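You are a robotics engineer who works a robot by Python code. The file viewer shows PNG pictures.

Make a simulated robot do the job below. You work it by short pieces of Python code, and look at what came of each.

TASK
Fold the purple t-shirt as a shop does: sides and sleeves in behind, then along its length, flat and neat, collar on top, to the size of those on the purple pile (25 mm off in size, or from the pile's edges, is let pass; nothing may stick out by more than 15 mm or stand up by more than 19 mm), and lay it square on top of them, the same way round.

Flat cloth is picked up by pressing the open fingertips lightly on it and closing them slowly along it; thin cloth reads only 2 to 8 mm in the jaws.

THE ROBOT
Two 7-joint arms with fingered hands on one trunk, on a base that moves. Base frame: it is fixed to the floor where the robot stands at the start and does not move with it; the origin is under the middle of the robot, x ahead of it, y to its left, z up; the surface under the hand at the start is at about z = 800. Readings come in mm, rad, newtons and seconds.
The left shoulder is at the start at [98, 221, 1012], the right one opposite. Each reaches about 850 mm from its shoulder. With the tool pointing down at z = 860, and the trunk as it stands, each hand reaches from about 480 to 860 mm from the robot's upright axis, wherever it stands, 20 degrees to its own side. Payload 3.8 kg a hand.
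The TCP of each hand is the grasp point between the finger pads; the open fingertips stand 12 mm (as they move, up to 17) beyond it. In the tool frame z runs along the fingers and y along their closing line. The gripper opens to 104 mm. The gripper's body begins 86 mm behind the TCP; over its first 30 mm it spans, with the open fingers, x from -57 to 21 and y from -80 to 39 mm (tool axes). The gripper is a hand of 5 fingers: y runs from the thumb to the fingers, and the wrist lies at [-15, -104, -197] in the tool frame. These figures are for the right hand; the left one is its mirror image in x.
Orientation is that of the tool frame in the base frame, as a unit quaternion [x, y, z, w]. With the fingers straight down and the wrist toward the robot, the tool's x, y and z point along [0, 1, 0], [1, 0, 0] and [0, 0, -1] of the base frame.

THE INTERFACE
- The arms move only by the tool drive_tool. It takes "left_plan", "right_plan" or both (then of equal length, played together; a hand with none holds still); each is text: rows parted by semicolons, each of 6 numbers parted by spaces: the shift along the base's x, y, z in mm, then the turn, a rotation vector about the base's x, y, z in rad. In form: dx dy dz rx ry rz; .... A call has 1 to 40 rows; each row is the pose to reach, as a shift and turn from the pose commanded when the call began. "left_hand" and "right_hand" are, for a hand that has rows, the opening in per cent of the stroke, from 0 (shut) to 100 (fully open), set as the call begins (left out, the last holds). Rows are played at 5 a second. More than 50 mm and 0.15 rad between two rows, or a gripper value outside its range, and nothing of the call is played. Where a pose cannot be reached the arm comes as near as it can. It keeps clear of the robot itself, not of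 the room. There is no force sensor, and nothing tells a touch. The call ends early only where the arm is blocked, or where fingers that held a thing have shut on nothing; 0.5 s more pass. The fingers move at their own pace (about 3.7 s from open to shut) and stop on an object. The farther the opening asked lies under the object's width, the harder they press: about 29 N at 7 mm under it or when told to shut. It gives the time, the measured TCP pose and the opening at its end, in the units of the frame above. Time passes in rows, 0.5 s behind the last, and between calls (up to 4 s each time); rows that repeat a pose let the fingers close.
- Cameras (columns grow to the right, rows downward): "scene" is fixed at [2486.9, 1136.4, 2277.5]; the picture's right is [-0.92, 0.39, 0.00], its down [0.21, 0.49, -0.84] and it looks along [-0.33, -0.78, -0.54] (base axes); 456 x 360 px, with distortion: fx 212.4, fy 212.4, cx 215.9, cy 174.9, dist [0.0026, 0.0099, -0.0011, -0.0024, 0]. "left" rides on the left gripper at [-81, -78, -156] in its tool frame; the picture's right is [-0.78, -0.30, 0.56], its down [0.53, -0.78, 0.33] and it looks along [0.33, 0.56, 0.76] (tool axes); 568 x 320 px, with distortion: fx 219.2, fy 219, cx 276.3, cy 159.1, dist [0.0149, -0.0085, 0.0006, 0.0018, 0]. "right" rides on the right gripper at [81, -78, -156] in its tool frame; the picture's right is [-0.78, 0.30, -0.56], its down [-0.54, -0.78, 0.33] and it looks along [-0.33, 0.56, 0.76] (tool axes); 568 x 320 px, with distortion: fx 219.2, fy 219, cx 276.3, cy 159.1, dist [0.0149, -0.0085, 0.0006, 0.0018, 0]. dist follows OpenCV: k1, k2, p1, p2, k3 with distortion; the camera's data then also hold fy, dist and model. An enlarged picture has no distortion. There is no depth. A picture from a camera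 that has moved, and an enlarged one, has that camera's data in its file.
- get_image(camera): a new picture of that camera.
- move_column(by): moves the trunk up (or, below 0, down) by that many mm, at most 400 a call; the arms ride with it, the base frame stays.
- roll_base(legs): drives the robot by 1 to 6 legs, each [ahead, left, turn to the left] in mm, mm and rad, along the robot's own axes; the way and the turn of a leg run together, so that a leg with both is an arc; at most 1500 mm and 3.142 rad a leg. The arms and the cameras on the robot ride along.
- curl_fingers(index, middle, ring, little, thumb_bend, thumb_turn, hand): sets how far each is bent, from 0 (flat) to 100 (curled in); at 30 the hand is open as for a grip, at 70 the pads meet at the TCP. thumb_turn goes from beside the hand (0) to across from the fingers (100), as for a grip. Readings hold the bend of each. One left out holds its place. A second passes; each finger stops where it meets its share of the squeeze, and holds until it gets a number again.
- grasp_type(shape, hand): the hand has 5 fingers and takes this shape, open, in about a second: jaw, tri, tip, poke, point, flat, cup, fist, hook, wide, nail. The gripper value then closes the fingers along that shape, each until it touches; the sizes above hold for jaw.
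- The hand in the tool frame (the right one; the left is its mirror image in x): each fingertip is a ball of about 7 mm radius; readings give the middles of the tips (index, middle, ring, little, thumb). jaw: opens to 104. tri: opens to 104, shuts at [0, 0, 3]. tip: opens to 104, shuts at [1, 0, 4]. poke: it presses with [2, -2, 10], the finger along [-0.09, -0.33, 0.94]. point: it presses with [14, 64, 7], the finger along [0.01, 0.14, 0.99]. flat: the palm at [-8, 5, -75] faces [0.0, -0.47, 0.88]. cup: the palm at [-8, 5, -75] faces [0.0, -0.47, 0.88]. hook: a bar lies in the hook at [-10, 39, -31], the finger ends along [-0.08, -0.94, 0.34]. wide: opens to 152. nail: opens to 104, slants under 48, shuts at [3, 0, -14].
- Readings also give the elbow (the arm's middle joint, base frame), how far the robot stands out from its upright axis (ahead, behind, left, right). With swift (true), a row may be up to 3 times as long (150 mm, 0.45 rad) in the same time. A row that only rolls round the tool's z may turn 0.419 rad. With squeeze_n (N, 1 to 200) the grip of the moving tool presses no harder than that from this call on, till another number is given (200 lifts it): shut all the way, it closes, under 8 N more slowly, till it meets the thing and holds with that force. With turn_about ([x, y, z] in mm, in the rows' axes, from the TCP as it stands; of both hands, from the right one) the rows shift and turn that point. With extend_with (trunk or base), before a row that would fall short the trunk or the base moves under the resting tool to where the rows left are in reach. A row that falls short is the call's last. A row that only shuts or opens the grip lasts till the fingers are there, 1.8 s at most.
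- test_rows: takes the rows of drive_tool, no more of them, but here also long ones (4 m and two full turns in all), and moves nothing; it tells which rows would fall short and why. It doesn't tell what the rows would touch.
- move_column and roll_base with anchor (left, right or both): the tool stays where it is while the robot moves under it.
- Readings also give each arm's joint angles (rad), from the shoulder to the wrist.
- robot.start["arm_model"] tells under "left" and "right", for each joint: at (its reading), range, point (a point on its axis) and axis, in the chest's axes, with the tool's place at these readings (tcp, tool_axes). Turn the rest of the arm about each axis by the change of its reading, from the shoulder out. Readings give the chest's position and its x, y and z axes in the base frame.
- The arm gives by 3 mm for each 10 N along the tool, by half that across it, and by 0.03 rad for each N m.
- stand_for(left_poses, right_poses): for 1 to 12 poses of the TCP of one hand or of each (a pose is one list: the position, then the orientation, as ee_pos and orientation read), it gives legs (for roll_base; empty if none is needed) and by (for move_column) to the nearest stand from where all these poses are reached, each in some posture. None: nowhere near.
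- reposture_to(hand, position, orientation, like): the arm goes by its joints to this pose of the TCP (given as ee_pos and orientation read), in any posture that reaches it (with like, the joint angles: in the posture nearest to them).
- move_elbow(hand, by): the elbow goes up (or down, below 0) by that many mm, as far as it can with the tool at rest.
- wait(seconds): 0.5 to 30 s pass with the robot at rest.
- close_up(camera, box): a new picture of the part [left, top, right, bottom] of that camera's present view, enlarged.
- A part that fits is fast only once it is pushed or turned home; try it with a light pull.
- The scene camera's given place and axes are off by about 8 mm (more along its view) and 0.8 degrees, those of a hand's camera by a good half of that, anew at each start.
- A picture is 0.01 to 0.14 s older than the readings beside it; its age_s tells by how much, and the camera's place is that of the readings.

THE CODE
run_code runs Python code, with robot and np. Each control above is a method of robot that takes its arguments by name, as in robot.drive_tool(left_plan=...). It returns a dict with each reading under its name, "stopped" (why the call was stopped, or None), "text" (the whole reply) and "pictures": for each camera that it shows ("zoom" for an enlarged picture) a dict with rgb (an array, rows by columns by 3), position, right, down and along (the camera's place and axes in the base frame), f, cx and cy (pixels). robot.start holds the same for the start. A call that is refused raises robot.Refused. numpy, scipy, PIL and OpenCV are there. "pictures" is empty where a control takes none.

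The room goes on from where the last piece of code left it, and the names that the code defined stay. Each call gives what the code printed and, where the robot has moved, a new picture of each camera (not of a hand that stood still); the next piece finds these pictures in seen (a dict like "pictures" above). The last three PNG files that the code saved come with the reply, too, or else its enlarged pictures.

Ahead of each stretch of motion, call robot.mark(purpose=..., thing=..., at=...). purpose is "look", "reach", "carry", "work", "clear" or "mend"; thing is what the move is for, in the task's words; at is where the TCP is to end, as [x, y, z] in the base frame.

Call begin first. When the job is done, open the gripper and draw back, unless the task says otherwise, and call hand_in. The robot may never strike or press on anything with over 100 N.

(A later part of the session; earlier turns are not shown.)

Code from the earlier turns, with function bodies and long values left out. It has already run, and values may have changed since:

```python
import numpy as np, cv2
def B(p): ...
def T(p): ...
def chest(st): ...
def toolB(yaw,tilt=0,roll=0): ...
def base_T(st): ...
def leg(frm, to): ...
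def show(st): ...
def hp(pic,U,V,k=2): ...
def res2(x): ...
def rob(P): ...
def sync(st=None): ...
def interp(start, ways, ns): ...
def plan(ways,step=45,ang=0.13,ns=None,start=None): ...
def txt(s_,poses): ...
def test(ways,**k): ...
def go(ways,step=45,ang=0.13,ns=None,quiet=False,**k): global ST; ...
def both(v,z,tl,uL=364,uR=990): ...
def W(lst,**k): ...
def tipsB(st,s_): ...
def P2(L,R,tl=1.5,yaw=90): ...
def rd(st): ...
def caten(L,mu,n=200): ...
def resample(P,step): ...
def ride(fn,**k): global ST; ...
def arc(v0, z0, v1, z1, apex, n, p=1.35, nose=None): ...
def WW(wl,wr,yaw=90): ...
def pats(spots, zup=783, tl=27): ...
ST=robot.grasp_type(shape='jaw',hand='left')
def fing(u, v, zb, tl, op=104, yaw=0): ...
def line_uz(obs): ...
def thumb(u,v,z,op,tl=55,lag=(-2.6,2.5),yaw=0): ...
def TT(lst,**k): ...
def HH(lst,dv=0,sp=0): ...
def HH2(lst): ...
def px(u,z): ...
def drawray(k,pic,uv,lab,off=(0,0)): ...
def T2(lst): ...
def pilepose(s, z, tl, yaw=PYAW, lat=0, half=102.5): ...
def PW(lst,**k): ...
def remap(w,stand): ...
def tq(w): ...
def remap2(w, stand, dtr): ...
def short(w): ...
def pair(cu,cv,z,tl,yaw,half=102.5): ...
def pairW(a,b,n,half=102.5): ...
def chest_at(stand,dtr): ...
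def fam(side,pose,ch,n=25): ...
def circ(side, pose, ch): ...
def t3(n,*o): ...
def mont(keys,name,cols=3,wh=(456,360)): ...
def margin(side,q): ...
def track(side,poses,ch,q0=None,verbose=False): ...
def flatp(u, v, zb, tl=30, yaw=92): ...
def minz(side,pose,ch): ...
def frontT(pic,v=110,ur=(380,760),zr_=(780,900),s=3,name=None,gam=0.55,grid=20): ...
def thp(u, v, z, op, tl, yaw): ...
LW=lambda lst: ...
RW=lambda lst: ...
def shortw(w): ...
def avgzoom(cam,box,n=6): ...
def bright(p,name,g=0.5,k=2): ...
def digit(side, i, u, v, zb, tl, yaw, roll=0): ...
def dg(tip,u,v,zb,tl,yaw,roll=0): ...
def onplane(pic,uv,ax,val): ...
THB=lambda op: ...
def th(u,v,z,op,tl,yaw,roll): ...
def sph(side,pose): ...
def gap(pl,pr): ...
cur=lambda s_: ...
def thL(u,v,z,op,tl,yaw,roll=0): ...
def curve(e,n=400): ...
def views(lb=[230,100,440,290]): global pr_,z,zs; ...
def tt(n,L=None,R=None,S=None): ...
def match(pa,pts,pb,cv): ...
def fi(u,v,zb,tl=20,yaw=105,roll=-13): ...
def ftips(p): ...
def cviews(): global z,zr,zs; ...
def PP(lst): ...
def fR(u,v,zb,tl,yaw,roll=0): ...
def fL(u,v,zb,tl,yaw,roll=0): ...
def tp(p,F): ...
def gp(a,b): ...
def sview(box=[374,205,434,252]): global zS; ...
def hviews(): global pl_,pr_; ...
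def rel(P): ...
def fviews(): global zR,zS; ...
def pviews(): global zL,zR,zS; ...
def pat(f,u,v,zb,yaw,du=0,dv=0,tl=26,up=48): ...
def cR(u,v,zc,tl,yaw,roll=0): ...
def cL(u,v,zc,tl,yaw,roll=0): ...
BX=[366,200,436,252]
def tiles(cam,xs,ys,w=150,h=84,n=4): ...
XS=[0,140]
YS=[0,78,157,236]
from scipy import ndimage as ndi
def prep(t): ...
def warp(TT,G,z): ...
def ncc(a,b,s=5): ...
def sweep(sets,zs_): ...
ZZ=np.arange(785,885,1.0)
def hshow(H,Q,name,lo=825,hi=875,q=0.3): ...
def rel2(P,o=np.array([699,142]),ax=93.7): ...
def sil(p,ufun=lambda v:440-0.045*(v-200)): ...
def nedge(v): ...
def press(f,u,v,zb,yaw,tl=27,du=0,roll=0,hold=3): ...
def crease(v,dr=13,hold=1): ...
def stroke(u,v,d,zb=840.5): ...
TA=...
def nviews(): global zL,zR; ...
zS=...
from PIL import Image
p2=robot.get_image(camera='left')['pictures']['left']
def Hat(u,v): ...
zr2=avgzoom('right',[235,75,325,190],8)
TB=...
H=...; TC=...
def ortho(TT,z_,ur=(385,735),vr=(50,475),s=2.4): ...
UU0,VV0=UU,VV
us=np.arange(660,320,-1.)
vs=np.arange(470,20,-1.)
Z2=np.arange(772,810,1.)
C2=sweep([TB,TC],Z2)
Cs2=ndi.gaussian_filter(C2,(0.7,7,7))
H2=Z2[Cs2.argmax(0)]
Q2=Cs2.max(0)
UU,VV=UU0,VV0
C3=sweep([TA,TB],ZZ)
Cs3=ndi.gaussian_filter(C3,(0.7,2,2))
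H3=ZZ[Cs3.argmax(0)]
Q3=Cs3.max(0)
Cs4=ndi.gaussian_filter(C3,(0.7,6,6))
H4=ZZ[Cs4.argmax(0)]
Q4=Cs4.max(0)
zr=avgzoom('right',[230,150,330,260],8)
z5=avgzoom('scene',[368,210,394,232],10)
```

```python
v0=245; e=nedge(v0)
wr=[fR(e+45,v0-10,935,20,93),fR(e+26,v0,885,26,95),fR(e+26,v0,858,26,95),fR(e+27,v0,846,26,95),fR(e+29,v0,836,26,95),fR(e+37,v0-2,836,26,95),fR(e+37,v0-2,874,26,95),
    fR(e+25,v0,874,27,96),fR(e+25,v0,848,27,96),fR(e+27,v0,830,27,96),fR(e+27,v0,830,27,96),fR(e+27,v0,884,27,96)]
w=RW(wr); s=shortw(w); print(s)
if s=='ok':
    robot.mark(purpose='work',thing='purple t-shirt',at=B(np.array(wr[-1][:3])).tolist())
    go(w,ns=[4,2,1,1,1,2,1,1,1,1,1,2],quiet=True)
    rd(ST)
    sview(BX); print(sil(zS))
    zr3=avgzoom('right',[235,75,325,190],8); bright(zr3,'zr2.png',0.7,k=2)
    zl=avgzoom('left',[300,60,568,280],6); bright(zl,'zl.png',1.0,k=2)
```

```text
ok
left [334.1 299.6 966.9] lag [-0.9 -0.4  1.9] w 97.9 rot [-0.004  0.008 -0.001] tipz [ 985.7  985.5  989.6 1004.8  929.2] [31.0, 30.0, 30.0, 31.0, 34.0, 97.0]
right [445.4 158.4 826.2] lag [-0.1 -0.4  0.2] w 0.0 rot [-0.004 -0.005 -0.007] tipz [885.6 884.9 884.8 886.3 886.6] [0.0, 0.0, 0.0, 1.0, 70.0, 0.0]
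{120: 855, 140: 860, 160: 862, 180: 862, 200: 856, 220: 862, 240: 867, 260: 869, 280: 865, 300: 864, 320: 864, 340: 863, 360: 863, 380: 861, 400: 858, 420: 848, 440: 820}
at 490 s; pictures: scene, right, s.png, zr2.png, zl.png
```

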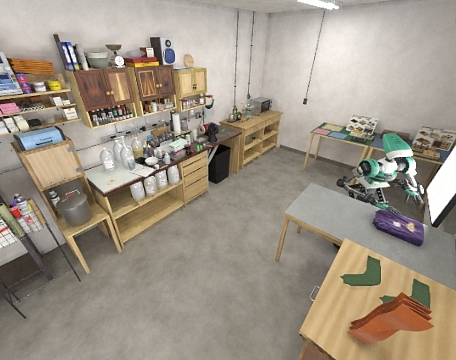

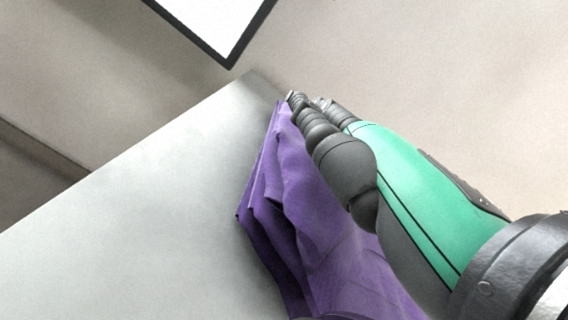

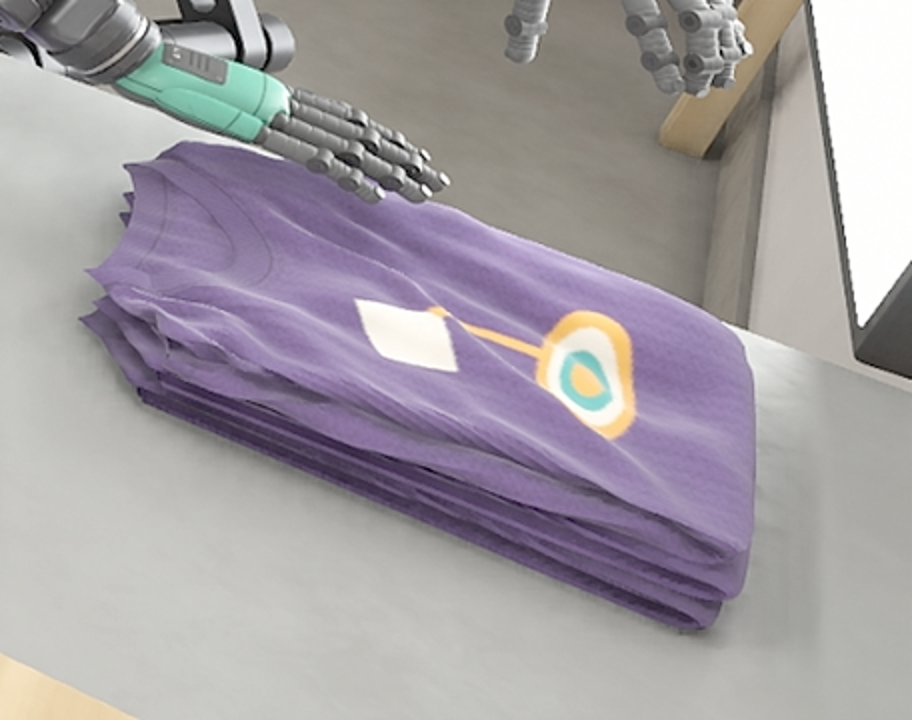

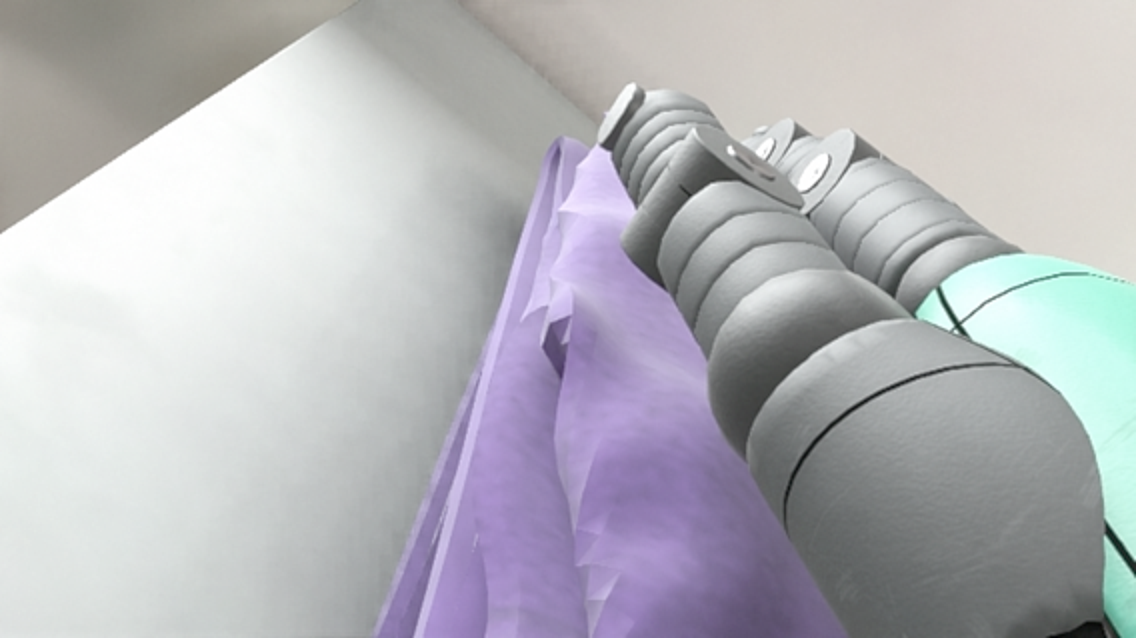

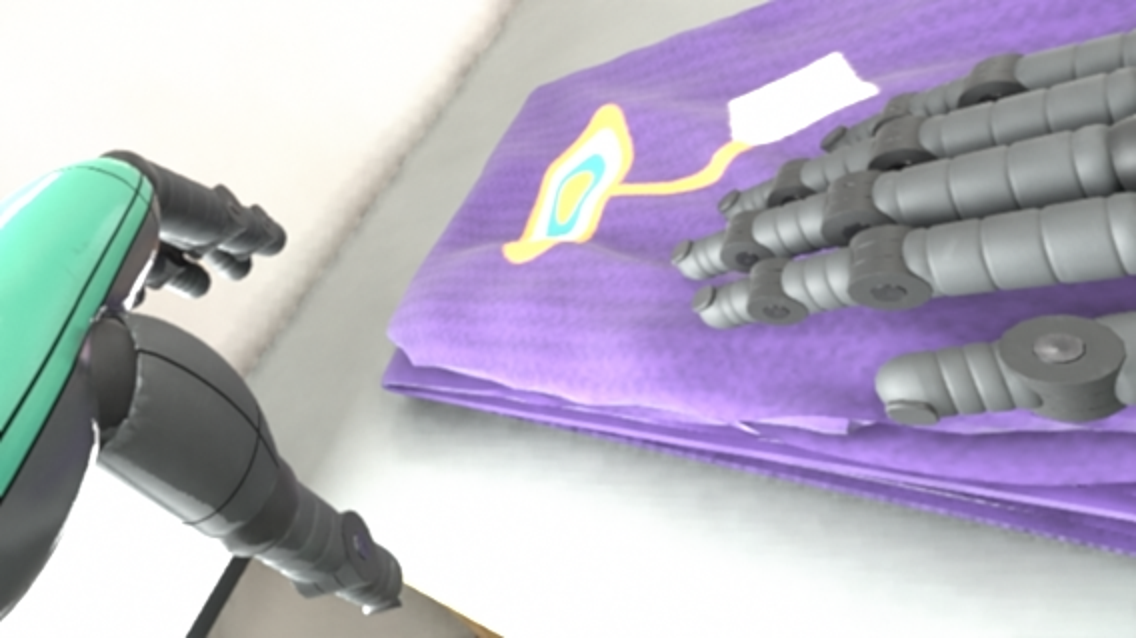

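```python
Hprev=H.copy()
w=RW([(470,160,890,22,94),(545,150,985,10,92)]); s=shortw(w); print(s)
robot.mark(purpose='clear',thing='purple t-shirt',at=B(np.array([560,55,990])).tolist())
go(w,ns=[2,3],quiet=True)
TB=tiles('right',XS,YS)
go(RW([(560,55,990,10,92)]),ns=[3],quiet=True); rd(ST)
TC=tiles('right',XS,YS)
C=sweep([TB,TC],ZZ); Cs=ndi.gaussian_filter(C,(0.7,2,2)); H=ZZ[Cs.argmax(0)]; Q=Cs.max(0); hshow(H,Q,'h.png')
for u in range(640,405,-15): print(u,[int(Hat(u,v)) for v in range(400,110,-20)])
UU0,VV0=UU,VV
VV,UU=np.meshgrid(vs,us)
C2=sweep([TB,TC],Z2); Cs2=ndi.gaussian_filter(C2,(0.7,7,7)); H2=Z2[Cs2.argmax(0)]; Q2=Cs2.max(0)
UU,VV=UU0,VV0
for u in (500,460,420,380,360,340): print(u,[(int(H2[660-u,470-v]) if Q2[660-u,470-v]>0.45 else '   ') for v in range(450,25,-30)])
sview(BX); print(sil(zS))
Image.fromarray(ortho(TB,846,(385,735),(50,470),2.4)).save('oB.png')
```

```text
ok
left [334.  299.3 967. ] lag [-1.  -0.7  2. ] w 97.9 rot [-0.004  0.008 -0.001] tipz [ 985.8  985.6  989.7 1004.9  929.3] [31.0, 30.0, 30.0, 31.0, 34.0, 97.0]
right [559.3  54.2 990.7] lag [-0.7 -0.8  0.7] w 0.0 rot [ 0.007 -0.005 -0.011] tipz [1025.6 1021.3 1025.3 1033.9 1040.2] [0.0, 0.0, 0.0, 1.0, 70.0, 0.0]
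640 [795, 803, 790, 797, 808, 817, 827, 840, 846, 851, 856, 853, 856, 864, 824]
625 [790, 807, 830, 835, 822, 826, 831, 843, 846, 852, 855, 854, 852, 860, 828]
610 [833, 838, 845, 852, 848, 844, 832, 842, 844, 849, 850, 849, 842, 835, 828]
595 [837, 836, 841, 849, 848, 846, 834, 844, 846, 846, 846, 844, 838, 837, 832]
580 [840, 836, 839, 842, 844, 850, 849, 845, 850, 850, 847, 837, 834, 834, 830]
565 [840, 837, 838, 838, 840, 849, 851, 846, 847, 850, 846, 839, 835, 835, 832]
550 [836, 836, 838, 840, 840, 848, 850, 851, 849, 849, 845, 841, 836, 835, 833]
535 [833, 833, 837, 842, 844, 850, 858, 851, 848, 847, 846, 841, 838, 836, 834]
520 [835, 833, 835, 839, 840, 846, 859, 850, 851, 852, 852, 848, 844, 841, 834]
505 [844, 848, 839, 838, 840, 850, 843, 846, 844, 845, 848, 853, 849, 850, 844]
490 [851, 853, 852, 851, 850, 854, 843, 844, 845, 849, 855, 856, 856, 851, 850]
475 [853, 854, 855, 853, 854, 855, 854, 851, 848, 855, 857, 859, 858, 854, 850]
460 [855, 857, 855, 856, 854, 854, 854, 855, 856, 859, 860, 860, 858, 854, 851]
445 [854, 856, 855, 857, 855, 855, 856, 856, 857, 859, 861, 861, 859, 855, 849]
430 [848, 852, 852, 853, 852, 854, 856, 857, 856, 855, 857, 856, 854, 853, 810]
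415 [846, 847, 851, 848, 846, 850, 848, 852, 851, 853, 852, 849, 852, 839, 811]
500 ['   ', '   ', '   ', '   ', '   ', '   ', '   ', '   ', '   ', '   ', '   ', '   ', '   ', 791, '   ']
460 ['   ', '   ', '   ', '   ', '   ', '   ', '   ', '   ', '   ', '   ', '   ', '   ', 790, 792, '   ']
420 ['   ', '   ', 809, '   ', '   ', '   ', '   ', '   ', '   ', '   ', '   ', 809, 792, '   ', '   ']
380 [804, 790, 798, 804, 783, 797, 799, 789, 792, 789, 791, 789, '   ', '   ', '   ']
360 [803, 787, 794, 788, 786, 788, 790, 791, 791, 791, 793, 790, '   ', '   ', '   ']
340 [796, 792, 796, 786, 791, 793, 795, 793, 791, 794, 802, 809, '   ', '   ', '   ']
{120: 855, 140: 860, 160: 862, 180: 865, 200: 873, 220: 868, 240: 867, 260: 869, 280: 865, 300: 864, 320: 864, 340: 863, 360: 863, 380: 861, 400: 858, 420: 848, 440: 820}
at 498 s; pictures: scene, right, h.png, s.png, oB.png
```

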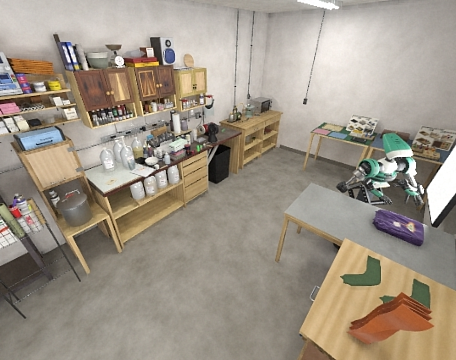

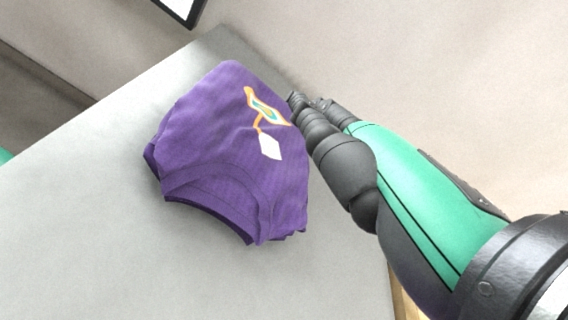

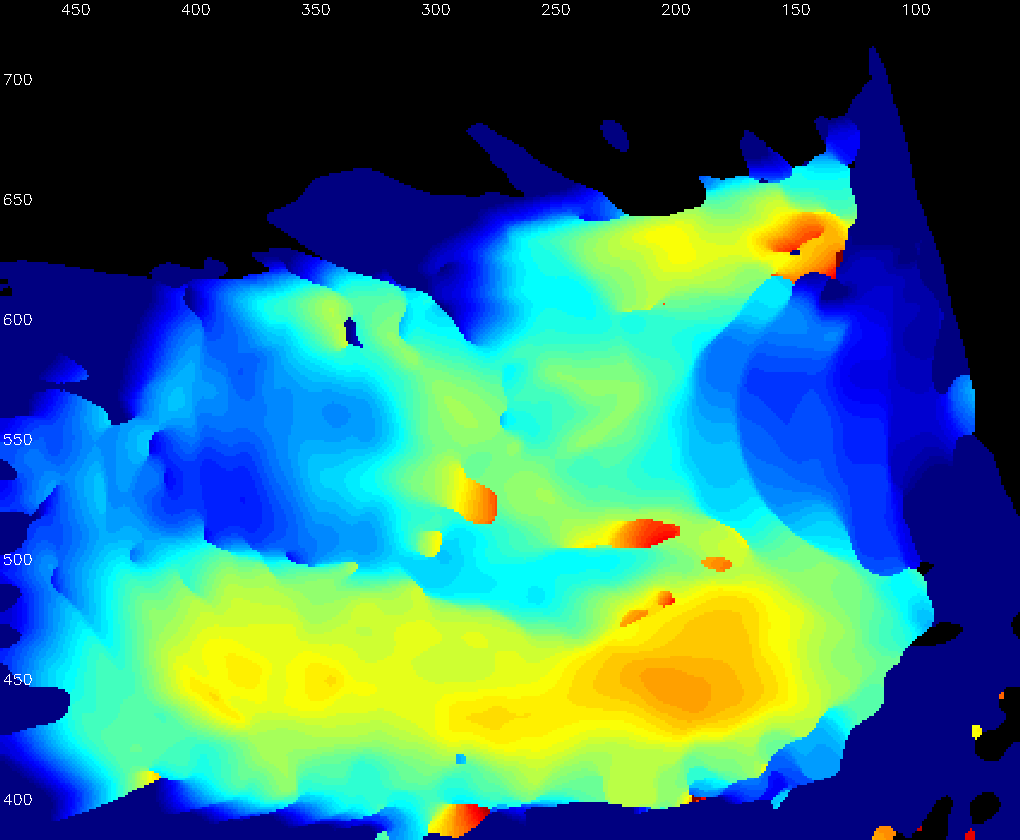

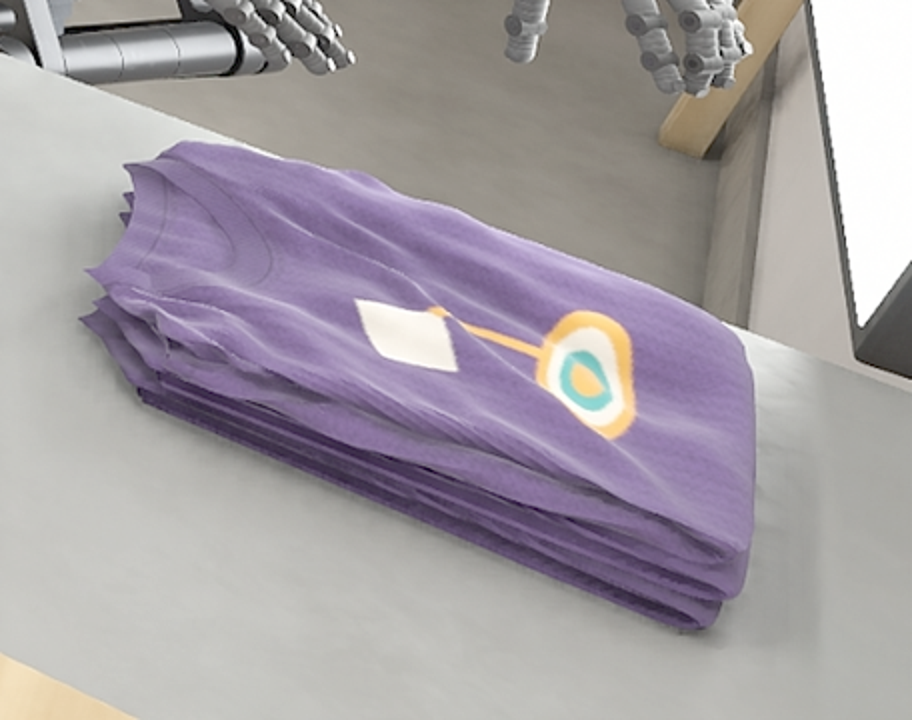

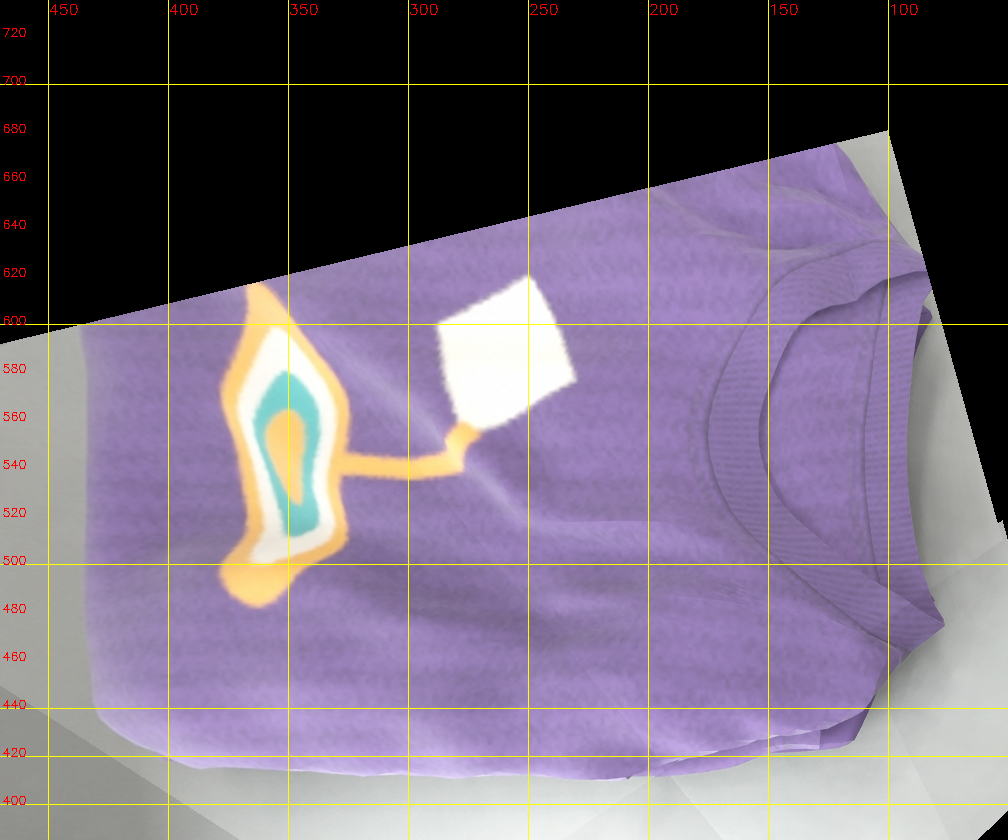

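```python
print(T(p2['position']))
im=Image.fromarray(p2['rgb']).crop((250,100,400,220)).resize((1050,840),Image.BICUBIC); im.save('c.png')
for uv in [(690,235),(670,238),(710,240),(650,256),(620,268),(590,282),(750,247),(764,288),(762,362),(775,393)]:
    q=hp(0,*uv); print(uv,[onplane(p2,q,0,u).round(0).tolist() for u in (635,655,675)])
a=ortho(TB,852,(590,690),(90,210),4); b=ortho(TC,852,(590,690),(90,210),4)
Image.fromarray(np.hstack([a,b])).save('o2.png')
```

```text
[256.989   18.1696 970.5   ]
(690, 235) [[635.0, 110.0, 878.0], [655.0, 114.0, 874.0], [675.0, 119.0, 869.0]]
(670, 238) [[635.0, 125.0, 885.0], [655.0, 130.0, 881.0], [675.0, 136.0, 876.0]]
(710, 240) [[635.0, 99.0, 866.0], [655.0, 103.0, 860.0], [675.0, 107.0, 855.0]]
(650, 256) [[635.0, 149.0, 881.0], [655.0, 155.0, 876.0], [675.0, 162.0, 871.0]]
(620, 268) [[635.0, 179.0, 886.0], [655.0, 187.0, 882.0], [675.0, 196.0, 877.0]]
(590, 282) [[635.0, 212.0, 890.0], [655.0, 223.0, 886.0], [675.0, 233.0, 882.0]]
(750, 247) [[635.0, 76.0, 843.0], [655.0, 79.0, 837.0], [675.0, 82.0, 830.0]]
(764, 288) [[635.0, 84.0, 805.0], [655.0, 88.0, 796.0], [675.0, 91.0, 787.0]]
(762, 362) [[635.0, 121.0, 739.0], [655.0, 127.0, 726.0], [675.0, 132.0, 714.0]]
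(775, 393) [[635.0, 128.0, 702.0], [655.0, 134.0, 688.0], [675.0, 140.0, 674.0]]
at 498 s; pictures: c.png, o2.png
```

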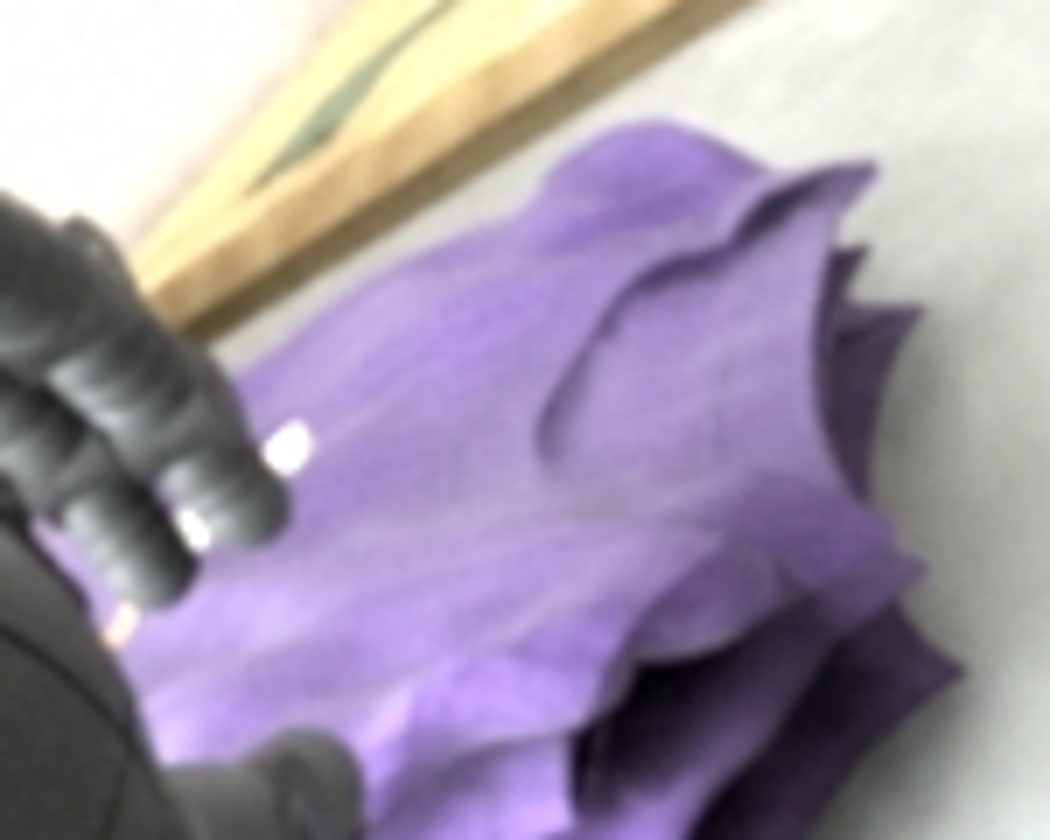

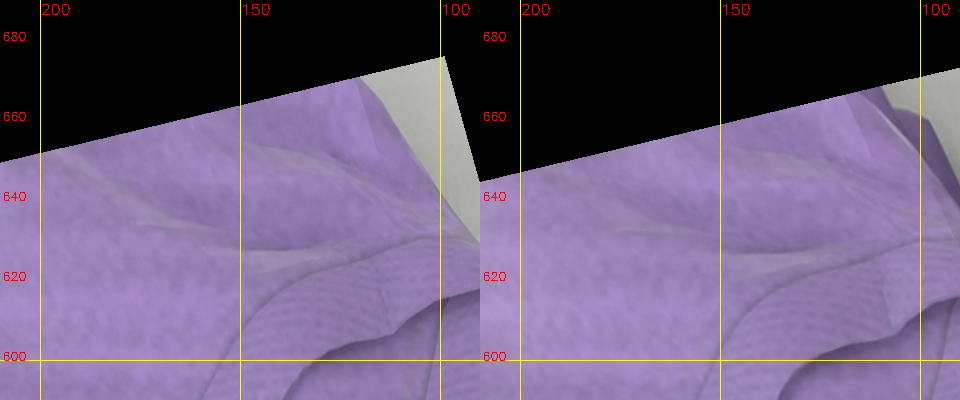

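```python
cp=lambda x,y:((x+.5)/7-.5+250,(y+.5)/7-.5+100)
for uv in [(240,372),(320,312),(400,262),(460,236),(520,212),(560,160),(610,127),(660,120),(720,145),(770,172),(878,162),(868,248),(924,313)]:
    print(uv,[onplane(p2,cp(*uv),0,u).round(0).tolist() for u in (630,645,665,690)])
for uv in [(925,570),(965,672)]:
    print(uv,[onplane(p2,cp(*uv),0,u).round(0).tolist() for u in (480,490,500)])
# present left view: far outline
zl=avgzoom('left',[340,0,568,128],8); bright(zl,'zl.png',1.0,k=2)
im=zl['rgb'].astype(float); m=ndi.binary_opening((im[...,2]-im[...,1])/(im.sum(2)+1)*3>0.2,iterations=1)
print(T(zl['position']))
for c in range(70,568,30):
    r=np.nonzero(m[:,c])[0]
    if len(r): print(c,[onplane(zl,(c,r[0]-.5),0,u).round(0).tolist() for u in (640,660,685)])
```

```text
(240, 372) [[630.0, 246.0, 882.0], [645.0, 255.0, 879.0], [665.0, 267.0, 874.0], [690.0, 283.0, 868.0]]
(320, 312) [[630.0, 213.0, 885.0], [645.0, 221.0, 881.0], [665.0, 232.0, 877.0], [690.0, 245.0, 871.0]]
(400, 262) [[630.0, 185.0, 885.0], [645.0, 192.0, 882.0], [665.0, 201.0, 877.0], [690.0, 212.0, 871.0]]
(460, 236) [[630.0, 167.0, 883.0], [645.0, 173.0, 879.0], [665.0, 181.0, 874.0], [690.0, 191.0, 868.0]]
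(520, 212) [[630.0, 150.0, 880.0], [645.0, 156.0, 876.0], [665.0, 163.0, 871.0], [690.0, 172.0, 865.0]]
(560, 160) [[630.0, 134.0, 886.0], [645.0, 139.0, 882.0], [665.0, 145.0, 878.0], [690.0, 153.0, 872.0]]
(610, 127) [[630.0, 120.0, 886.0], [645.0, 124.0, 883.0], [665.0, 129.0, 878.0], [690.0, 136.0, 873.0]]
(660, 120) [[630.0, 109.0, 881.0], [645.0, 113.0, 878.0], [665.0, 118.0, 873.0], [690.0, 124.0, 867.0]]
(720, 145) [[630.0, 101.0, 868.0], [645.0, 104.0, 864.0], [665.0, 109.0, 859.0], [690.0, 114.0, 852.0]]
(770, 172) [[630.0, 95.0, 856.0], [645.0, 98.0, 852.0], [665.0, 102.0, 846.0], [690.0, 107.0, 838.0]]
(878, 162) [[630.0, 74.0, 846.0], [645.0, 77.0, 841.0], [665.0, 80.0, 834.0], [690.0, 83.0, 826.0]]
(868, 248) [[630.0, 86.0, 828.0], [645.0, 89.0, 822.0], [665.0, 93.0, 814.0], [690.0, 97.0, 805.0]]
(924, 313) [[630.0, 84.0, 806.0], [645.0, 87.0, 800.0], [665.0, 90.0, 791.0], [690.0, 95.0, 780.0]]
(925, 570) [[480.0, 78.0, 833.0], [490.0, 81.0, 827.0], [500.0, 84.0, 821.0]]
(965, 672) [[480.0, 83.0, 813.0], [490.0, 85.0, 806.0], [500.0, 88.0, 799.0]]
[ 283.3144  137.8393 1067.771 ]
70 [[640.0, 404.0, 880.0], [660.0, 419.0, 869.0], [685.0, 437.0, 856.0]]
100 [[640.0, 377.0, 882.0], [660.0, 391.0, 872.0], [685.0, 407.0, 859.0]]
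130 [[640.0, 354.0, 882.0], [660.0, 366.0, 872.0], [685.0, 381.0, 859.0]]
160 [[640.0, 332.0, 884.0], [660.0, 343.0, 874.0], [685.0, 357.0, 861.0]]
190 [[640.0, 313.0, 886.0], [660.0, 323.0, 876.0], [685.0, 335.0, 863.0]]
220 [[640.0, 296.0, 886.0], [660.0, 304.0, 876.0], [685.0, 315.0, 863.0]]
250 [[640.0, 279.0, 887.0], [660.0, 287.0, 876.0], [685.0, 297.0, 864.0]]
280 [[640.0, 264.0, 888.0], [660.0, 271.0, 878.0], [685.0, 280.0, 865.0]]
310 [[640.0, 250.0, 890.0], [660.0, 257.0, 880.0], [685.0, 264.0, 868.0]]
340 [[640.0, 238.0, 891.0], [660.0, 243.0, 881.0], [685.0, 250.0, 869.0]]
370 [[640.0, 226.0, 893.0], [660.0, 231.0, 883.0], [685.0, 237.0, 871.0]]
400 [[640.0, 215.0, 893.0], [660.0, 219.0, 883.0], [685.0, 225.0, 871.0]]
430 [[640.0, 205.0, 892.0], [660.0, 209.0, 882.0], [685.0, 213.0, 870.0]]
460 [[640.0, 195.0, 892.0], [660.0, 199.0, 882.0], [685.0, 203.0, 869.0]]
490 [[640.0, 187.0, 891.0], [660.0, 189.0, 881.0], [685.0, 193.0, 869.0]]
520 [[640.0, 178.0, 890.0], [660.0, 181.0, 880.0], [685.0, 183.0, 868.0]]
550 [[640.0, 170.0, 893.0], [660.0, 172.0, 883.0], [685.0, 174.0, 871.0]]
at 500 s; pictures: zl.png
```

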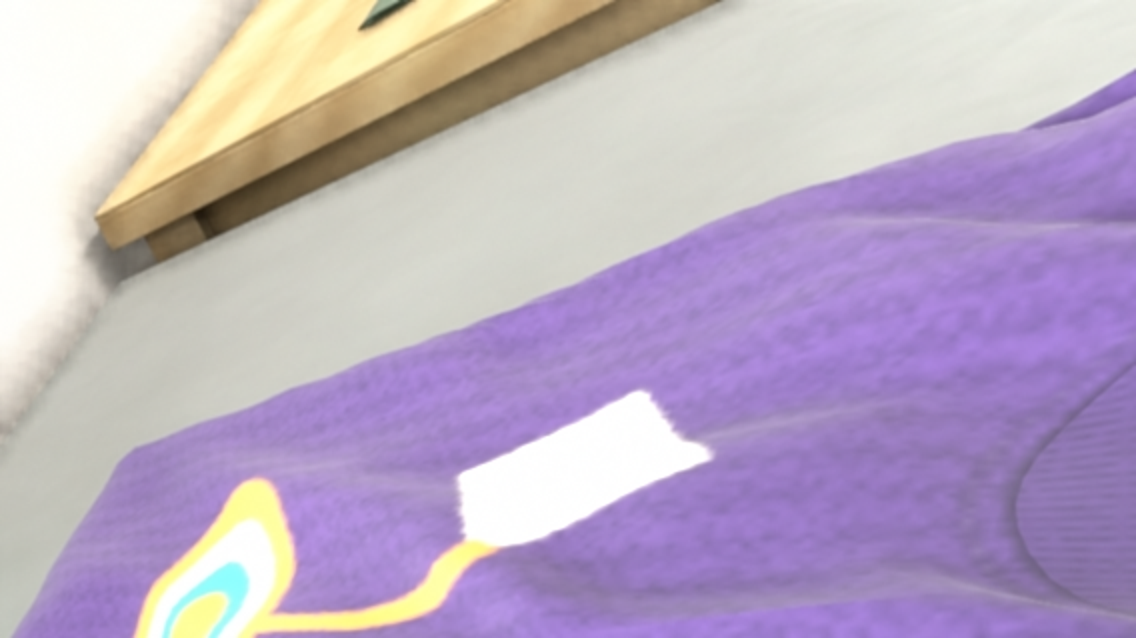

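```python
TR=TC+[avgzoom('right',[x,y,x+150,y+84],5) for x in (230,) for y in (80,150,220)]
TL=[avgzoom('left',[x,y,x+124,y+70],5) for x in (330,444) for y in (0,60,120,180)]
# features: white diamond corners in ortho of right views
a=ortho(TR,850,(520,720),(90,400),3.2); b=ortho(TL,858,(520,720),(90,400),3.2)
Image.fromarray(np.vstack([a,b])).save('o2.png')
```

```text
at 502 s; pictures: o2.png
```

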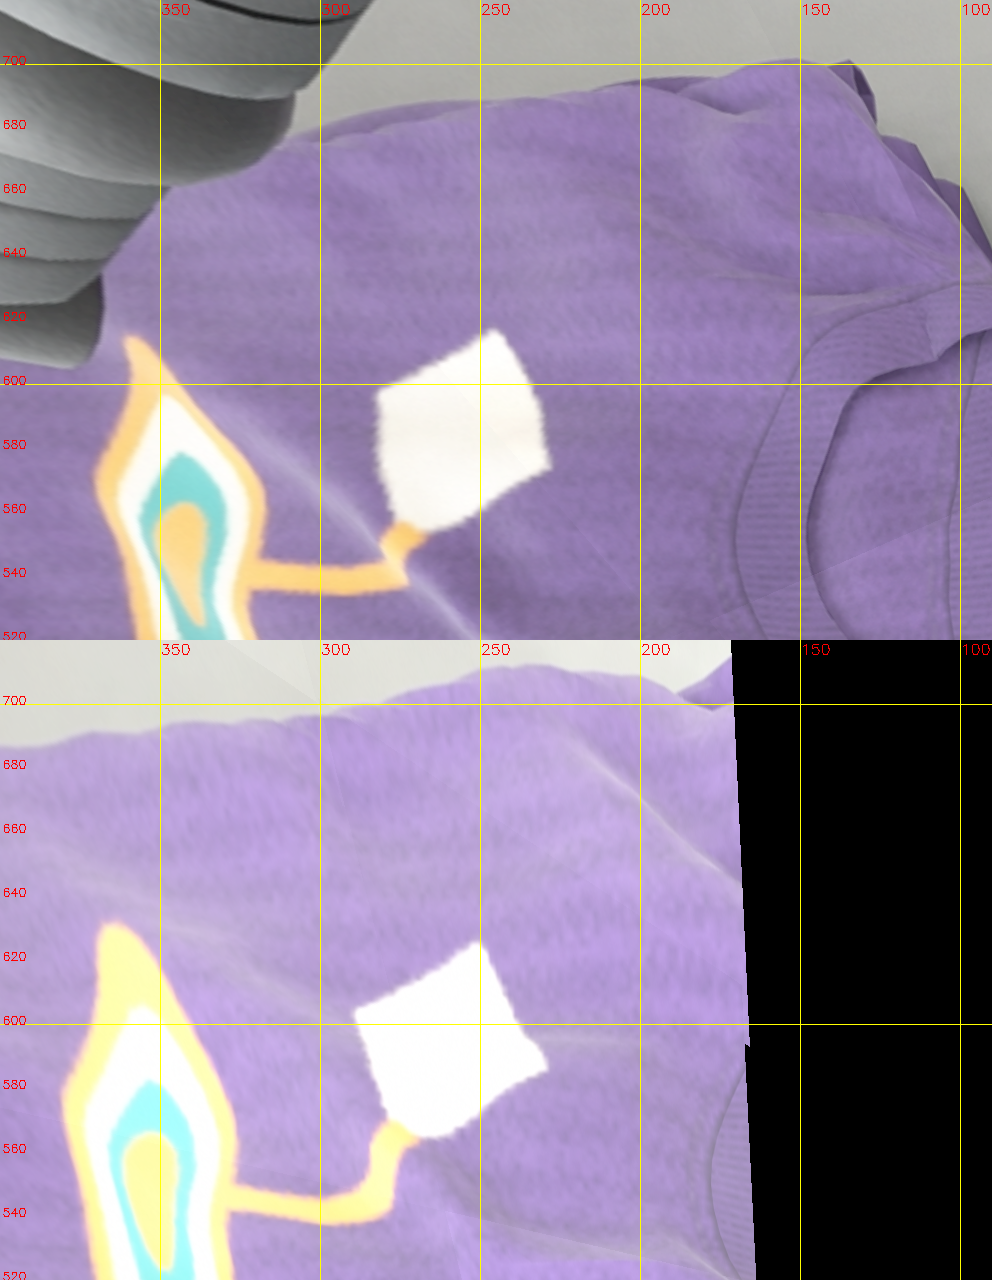

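```python
from scipy.optimize import minimize
def shiftset(TT,d):
    db=B(np.array(d,float))-B(np.zeros(3)); return [{**t,'position':np.array(t['position'])+db} for t in TT]
GR=[prep(t) for t in TR]; GL=[prep(t) for t in TL]
Hs=ndi.median_filter(H,13)+2.5
msk=(UU>470)&(UU<620)&(VV>185)&(VV<360)&(Q>0.4)
WR,mR=warp(TR,GR,Hs)
def sc(d):
    WL,mL=warp(shiftset(TL,d),GL,Hs); n=ncc(WR,WL); m=msk&mR&mL
    return -n[m].mean()
res=[]
for du in range(-14,8,2):
    for dv in range(-12,4,2):
        res.append((sc((du,dv,-8)),du,dv))
res.sort(); print(res[:4])
r=minimize(sc,[res[0][1],res[0][2],-8],method='Nelder-Mead',options=dict(xatol=.2,fatol=1e-3,initial_simplex=np.array([res[0][1],res[0][2],-8])+np.vstack([np.zeros(3),2*np.eye(3)]))); print(r.x,r.fun)
Z5=np.arange(828,882,0.5)
C5=sweep([TR,shiftset(TL,r.x)],Z5); Cs5=ndi.gaussian_filter(C5,(1,3,3)); H5=Z5[Cs5.argmax(0)]; Q5=Cs5.max(0); hshow(H5,Q5,'h5.png',q=0.25)
for u in range(695,600,-10): print(u,[(int(H5[735-u,475-v]) if Q5[735-u,475-v]>.25 else '   ') for v in range(340,160,-15)])
```

```text
[(np.float32(-0.3864641), -8, -4), (np.float32(-0.35039848), -6, -4), (np.float32(-0.34307304), -8, -6), (np.float32(-0.3134814), -10, -4)]
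[ -3.8492  -2.4668 -11.0018] -0.4111971855163574
695 [845, 846, 873, 828, 848, 850, 878, 859, 860, 867, 867, 837]
685 [869, 846, 828, 852, 852, 854, 856, 860, 859, 856, '   ', 852]
675 [868, 846, 830, 839, 853, 839, 841, 859, 859, 856, 853, 853]
665 [848, 849, 868, 868, 854, 839, 839, 859, 859, 868, 869, 836]
655 [865, 851, 872, 874, 855, 840, 840, 857, 859, 867, 869, 837]
645 [853, 854, 838, 881, 869, 871, 853, 841, 857, 858, '   ', 838]
635 [871, 850, 838, 875, 851, 851, 852, 853, 856, 858, 858, 852]
625 [844, 842, 851, 879, 851, 850, 850, 851, 855, 857, 834, 833]
615 [847, 837, 851, 850, 848, 849, 850, 847, 849, 853, 855, 853]
605 [855, 854, '   ', 849, 849, 849, 850, 847, 847, 850, 848, 847]
at 502 s; pictures: h5.png
```

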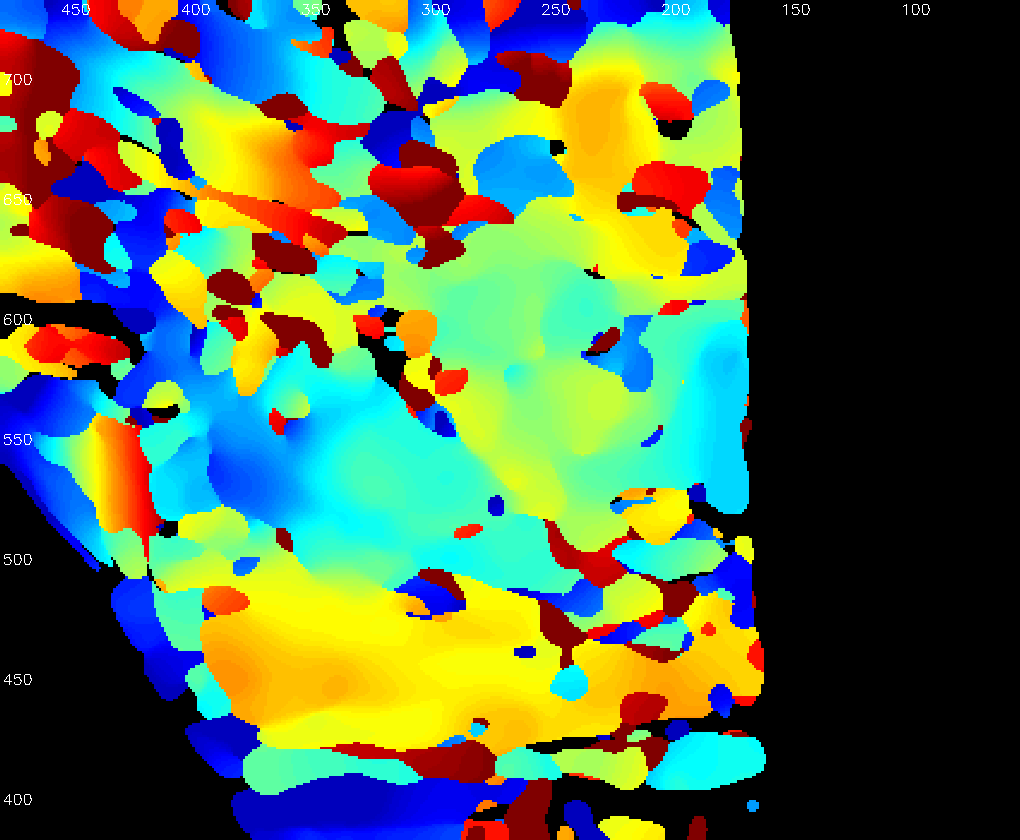

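```python
zF=avgzoom('right',[270,205,320,255],8); bright(zF,'zF.png',0.55,k=2)
zN=avgzoom('right',[130,125,200,205],8); bright(zN,'zN.png',0.55,k=2)
z5=avgzoom('scene',[370,216,392,236],12); bright(z5,'s2.png',0.55,k=2)
```

```text
at 505 s; pictures: zF.png, zN.png, s2.png
```

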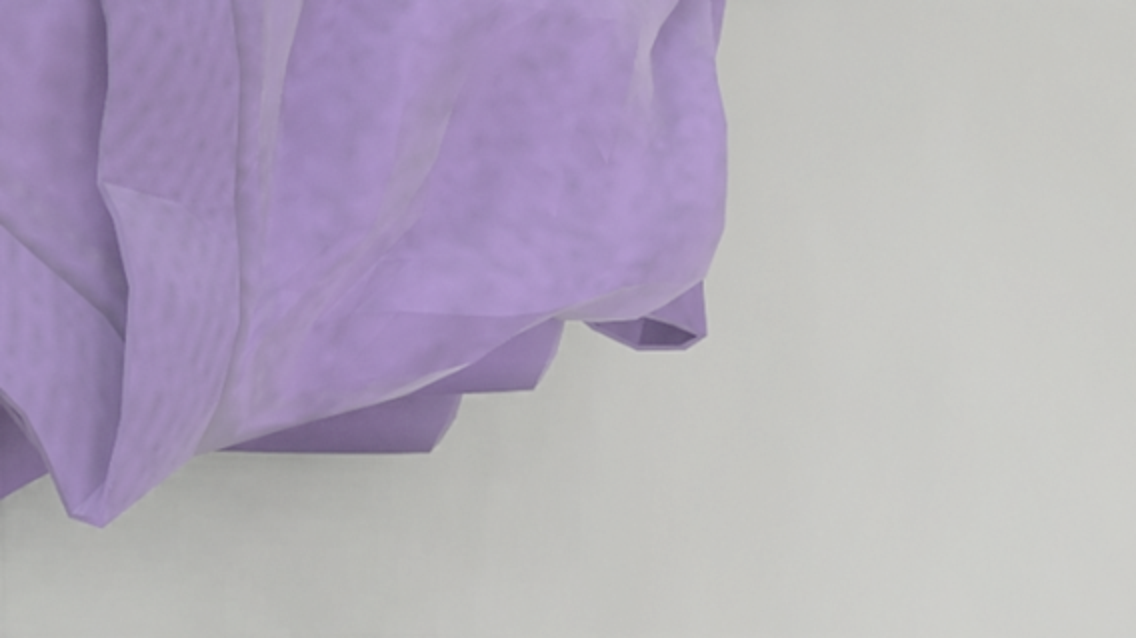

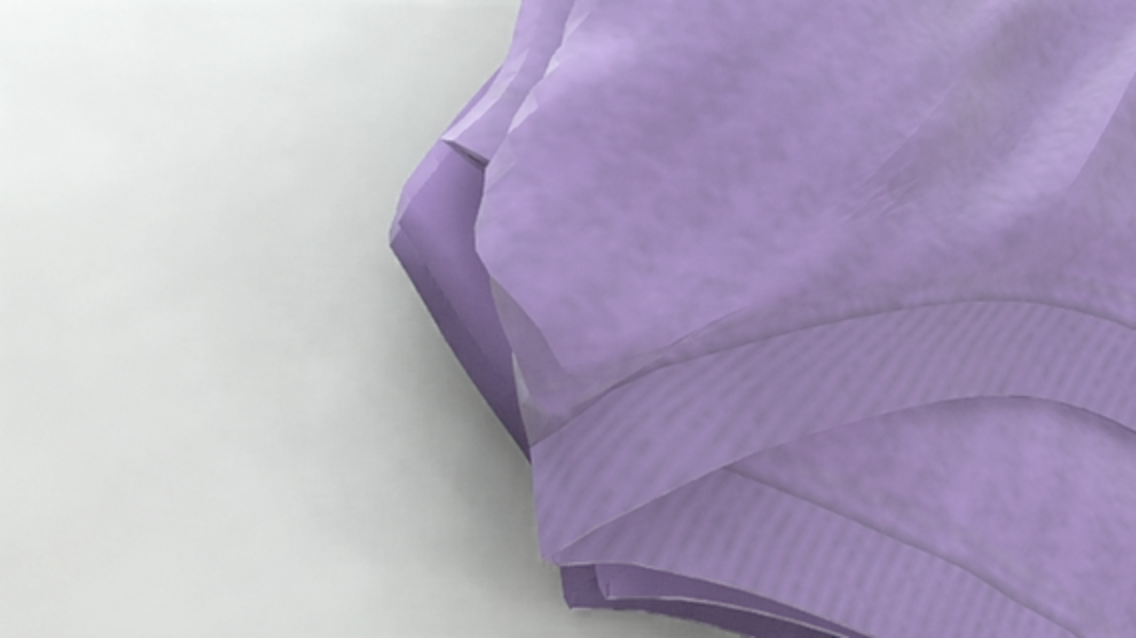

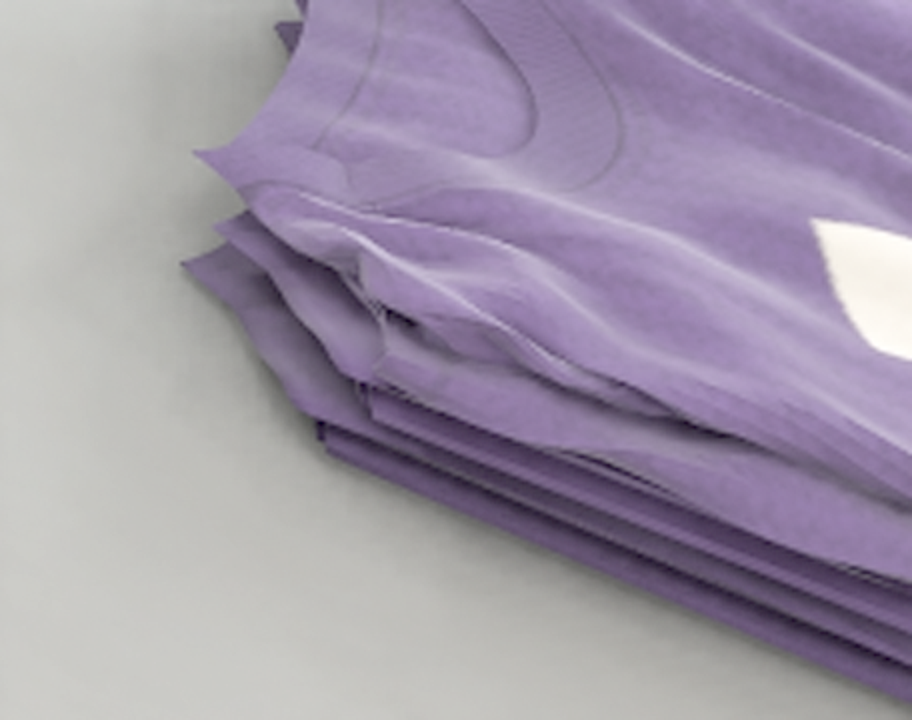

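```python
def acr(P): return round(0.998*(P[0]-699)+0.0645*(P[1]-142),1)
for n,a,b in [('shirt collar tip',(90,522),(194,152)),('pile top corner',(535,388),(366,390)),('pile top corner outer',(562,325),(372,400)),('pile low corner',(432,451),(320,425)),('pile low outer',(461,398),(326,440)),('hem corner',(705,335),(376,368)),('upper shoulder corner',(705,280),(362,255)),('upper sh. b',(705,280),(372,290))]:
    P=t3(n,(zF,a),(z5,b)); print('   across',acr(P))
print('near')
for n,a,zs_ in [('pile corner',(390,243),(818,824,829)),('hem corner',(443,139),(834,840)),('upper',(477,240),(846,852)),('lower edge',(519,5),(834,840))]:
    print(n,[(onplane(zN,hp(0,*a),2,z)[:2].round(0).tolist(),acr(onplane(zN,hp(0,*a),2,z))) for z in zs_])
for n,a,zs_ in [('pile top corner',(562,325),(818,824,829)),('pile low',(461,398),(800,806,811)),('hem',(705,335),(834,840,846)),('upper',(726,180),(846,852,858))]:
    print(n,[(onplane(zF,hp(0,*a),2,z)[:2].round(0).tolist(),acr(onplane(zF,hp(0,*a),2,z))) for z in zs_])
```

```text
shirt collar tip [628.  78. 834.] [0.3 0.3]
   across -75.0
pile top corner [696. 135. 822.] [3.3 3.3]
   across -3.4
pile top corner outer [698. 141. 823.] [0.7 0.7]
   across -1.4
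pile low corner [694. 130. 802.] [3.4 3.4]
   across -5.4
pile low outer [697. 135. 802.] [0.1 0.1]
   across -1.9
hem corner [708. 138. 842.] [1.7 1.7]
   across 8.6
upper shoulder corner [687. 126. 865.] [4.5 4.5]
   across -12.8
upper sh. b [693. 131. 858.] [4.1 4.1]
   across -6.9
near
pile corner [([424.0, 120.0], np.float64(-275.5)), ([425.0, 117.0], np.float64(-274.7)), ([426.0, 114.0], np.float64(-274.0))]
hem corner [([422.0, 133.0], np.float64(-277.2)), ([423.0, 129.0], np.float64(-276.3))]
upper [([438.0, 113.0], np.float64(-262.1)), ([439.0, 109.0], np.float64(-261.5))]
lower edge [([415.0, 166.0], np.float64(-281.7)), ([416.0, 161.0], np.float64(-280.7))]
pile top corner [([701.0, 145.0], np.float64(2.3)), ([697.0, 141.0], np.float64(-2.4)), ([693.0, 138.0], np.float64(-6.2))]
pile low [([699.0, 137.0], np.float64(-0.6)), ([695.0, 133.0], np.float64(-5.0)), ([691.0, 130.0], np.float64(-8.6))]
hem [([714.0, 145.0], np.float64(15.6)), ([709.0, 141.0], np.float64(10.4)), ([705.0, 137.0], np.float64(5.2))]
upper [([704.0, 161.0], np.float64(6.6)), ([699.0, 157.0], np.float64(1.4)), ([695.0, 152.0], np.float64(-3.8))]
at 505 s; pictures: none, as the robot has not moved
```

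```python
w=RW([(545,-60,1030,12,88)]); s=shortw(w); print(s)
if s=='ok':
    robot.mark(purpose='clear',thing='purple t-shirt',at=B(np.array([545,-60,1030])).tolist())
    go(w,ns=[4],quiet=True,right_hand=100); rd(ST)
    sview(BX); print(sil(zS))
    zz=avgzoom('scene',[276,140,456,350],4); bright(zz,'s3.png',0.9,k=2)
    print(ST['text'][:1500])
```

```text
ok
left [334.3 300.  966.7] lag [-0.7 -0.   1.7] w 97.9 rot [-0.004  0.008 -0.001] tipz [ 985.5  985.3  989.4 1004.6  929. ] [31.0, 30.0, 30.0, 31.0, 34.0, 97.0]
right [ 544.3  -59.7 1030.2] lag [-0.7  0.3  0.2] w 0.0 rot [ 0.002 -0.003 -0.004] tipz [1067.8 1063.8 1067.5 1075.3 1081.2] [0.0, 0.0, 0.0, 1.0, 70.0, 0.0]
{120: 855, 140: 860, 160: 862, 180: 865, 200: 873, 220: 868, 240: 867, 260: 869, 280: 865, 300: 864, 320: 864, 340: 863, 360: 863, 380: 861, 400: 858, 420: 848, 440: 820}
t: 508.4
left_ee_pos: [179.1, 411.9, 966.7]
left_orientation: [0.172, 0.952, 0.251, 0.044]
left_width: 97.9
left_shape: jaw
left_bend: [31.0, 30.0, 30.0, 31.0, 34.0, 97.0]
left_fingertips: [[-5.8, 57.3, 2.8], [10.7, 59.1, 4.1], [28.1, 59.0, -0.7], [43.8, 57.2, -19.1], [0.6, -59.6, 1.5]]
left_joint angles: [0.604, 0.489, -1.042, 2.473, -0.332, -1.651, 0.984]
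left_elbow: [-188.1, 271.8, 929.0]
right_ee_pos: [519.8, 172.3, 1030.2]
right_orientation: [-0.193, 0.975, 0.104, -0.019]
right_width: 0.0
right_shape: flat
right_bend: [0.0, 0.0, 0.0, 1.0, 70.0, 0.0]
right_fingertips: [[11.5, 95.4, -25.1], [-11.7, 106.0, -18.7], [-32.3, 97.1, -24.3], [-54.8, 75.1, -37.0], [39.7, 56.3, -47.3]]
right_joint angles: [-0.326, 0.62, 1.215, 2.393, 1.756, -1.733, -0.494]
right_elbow: [474.0, -146.0, 958.0]
right joints allow a turn about the tool's z of: [0.175, -1.92]
trunk travel left (down, up): [-239.0, 218.0]
robot x, y, heading: [85.5, 4.2, 1.298]
stands out: [480.0, 380.0, 410.0, 520.0]
chest position: [88.4, 11.6, 1166.3]
chest axes: [[0.2659, 0.9558, -0.1259], [-0.9634, 0.268, 0.0], [0.0337, 0.1213, 0.992]]
at 509 s; pictures: scene, right, s.png, s3.png
```

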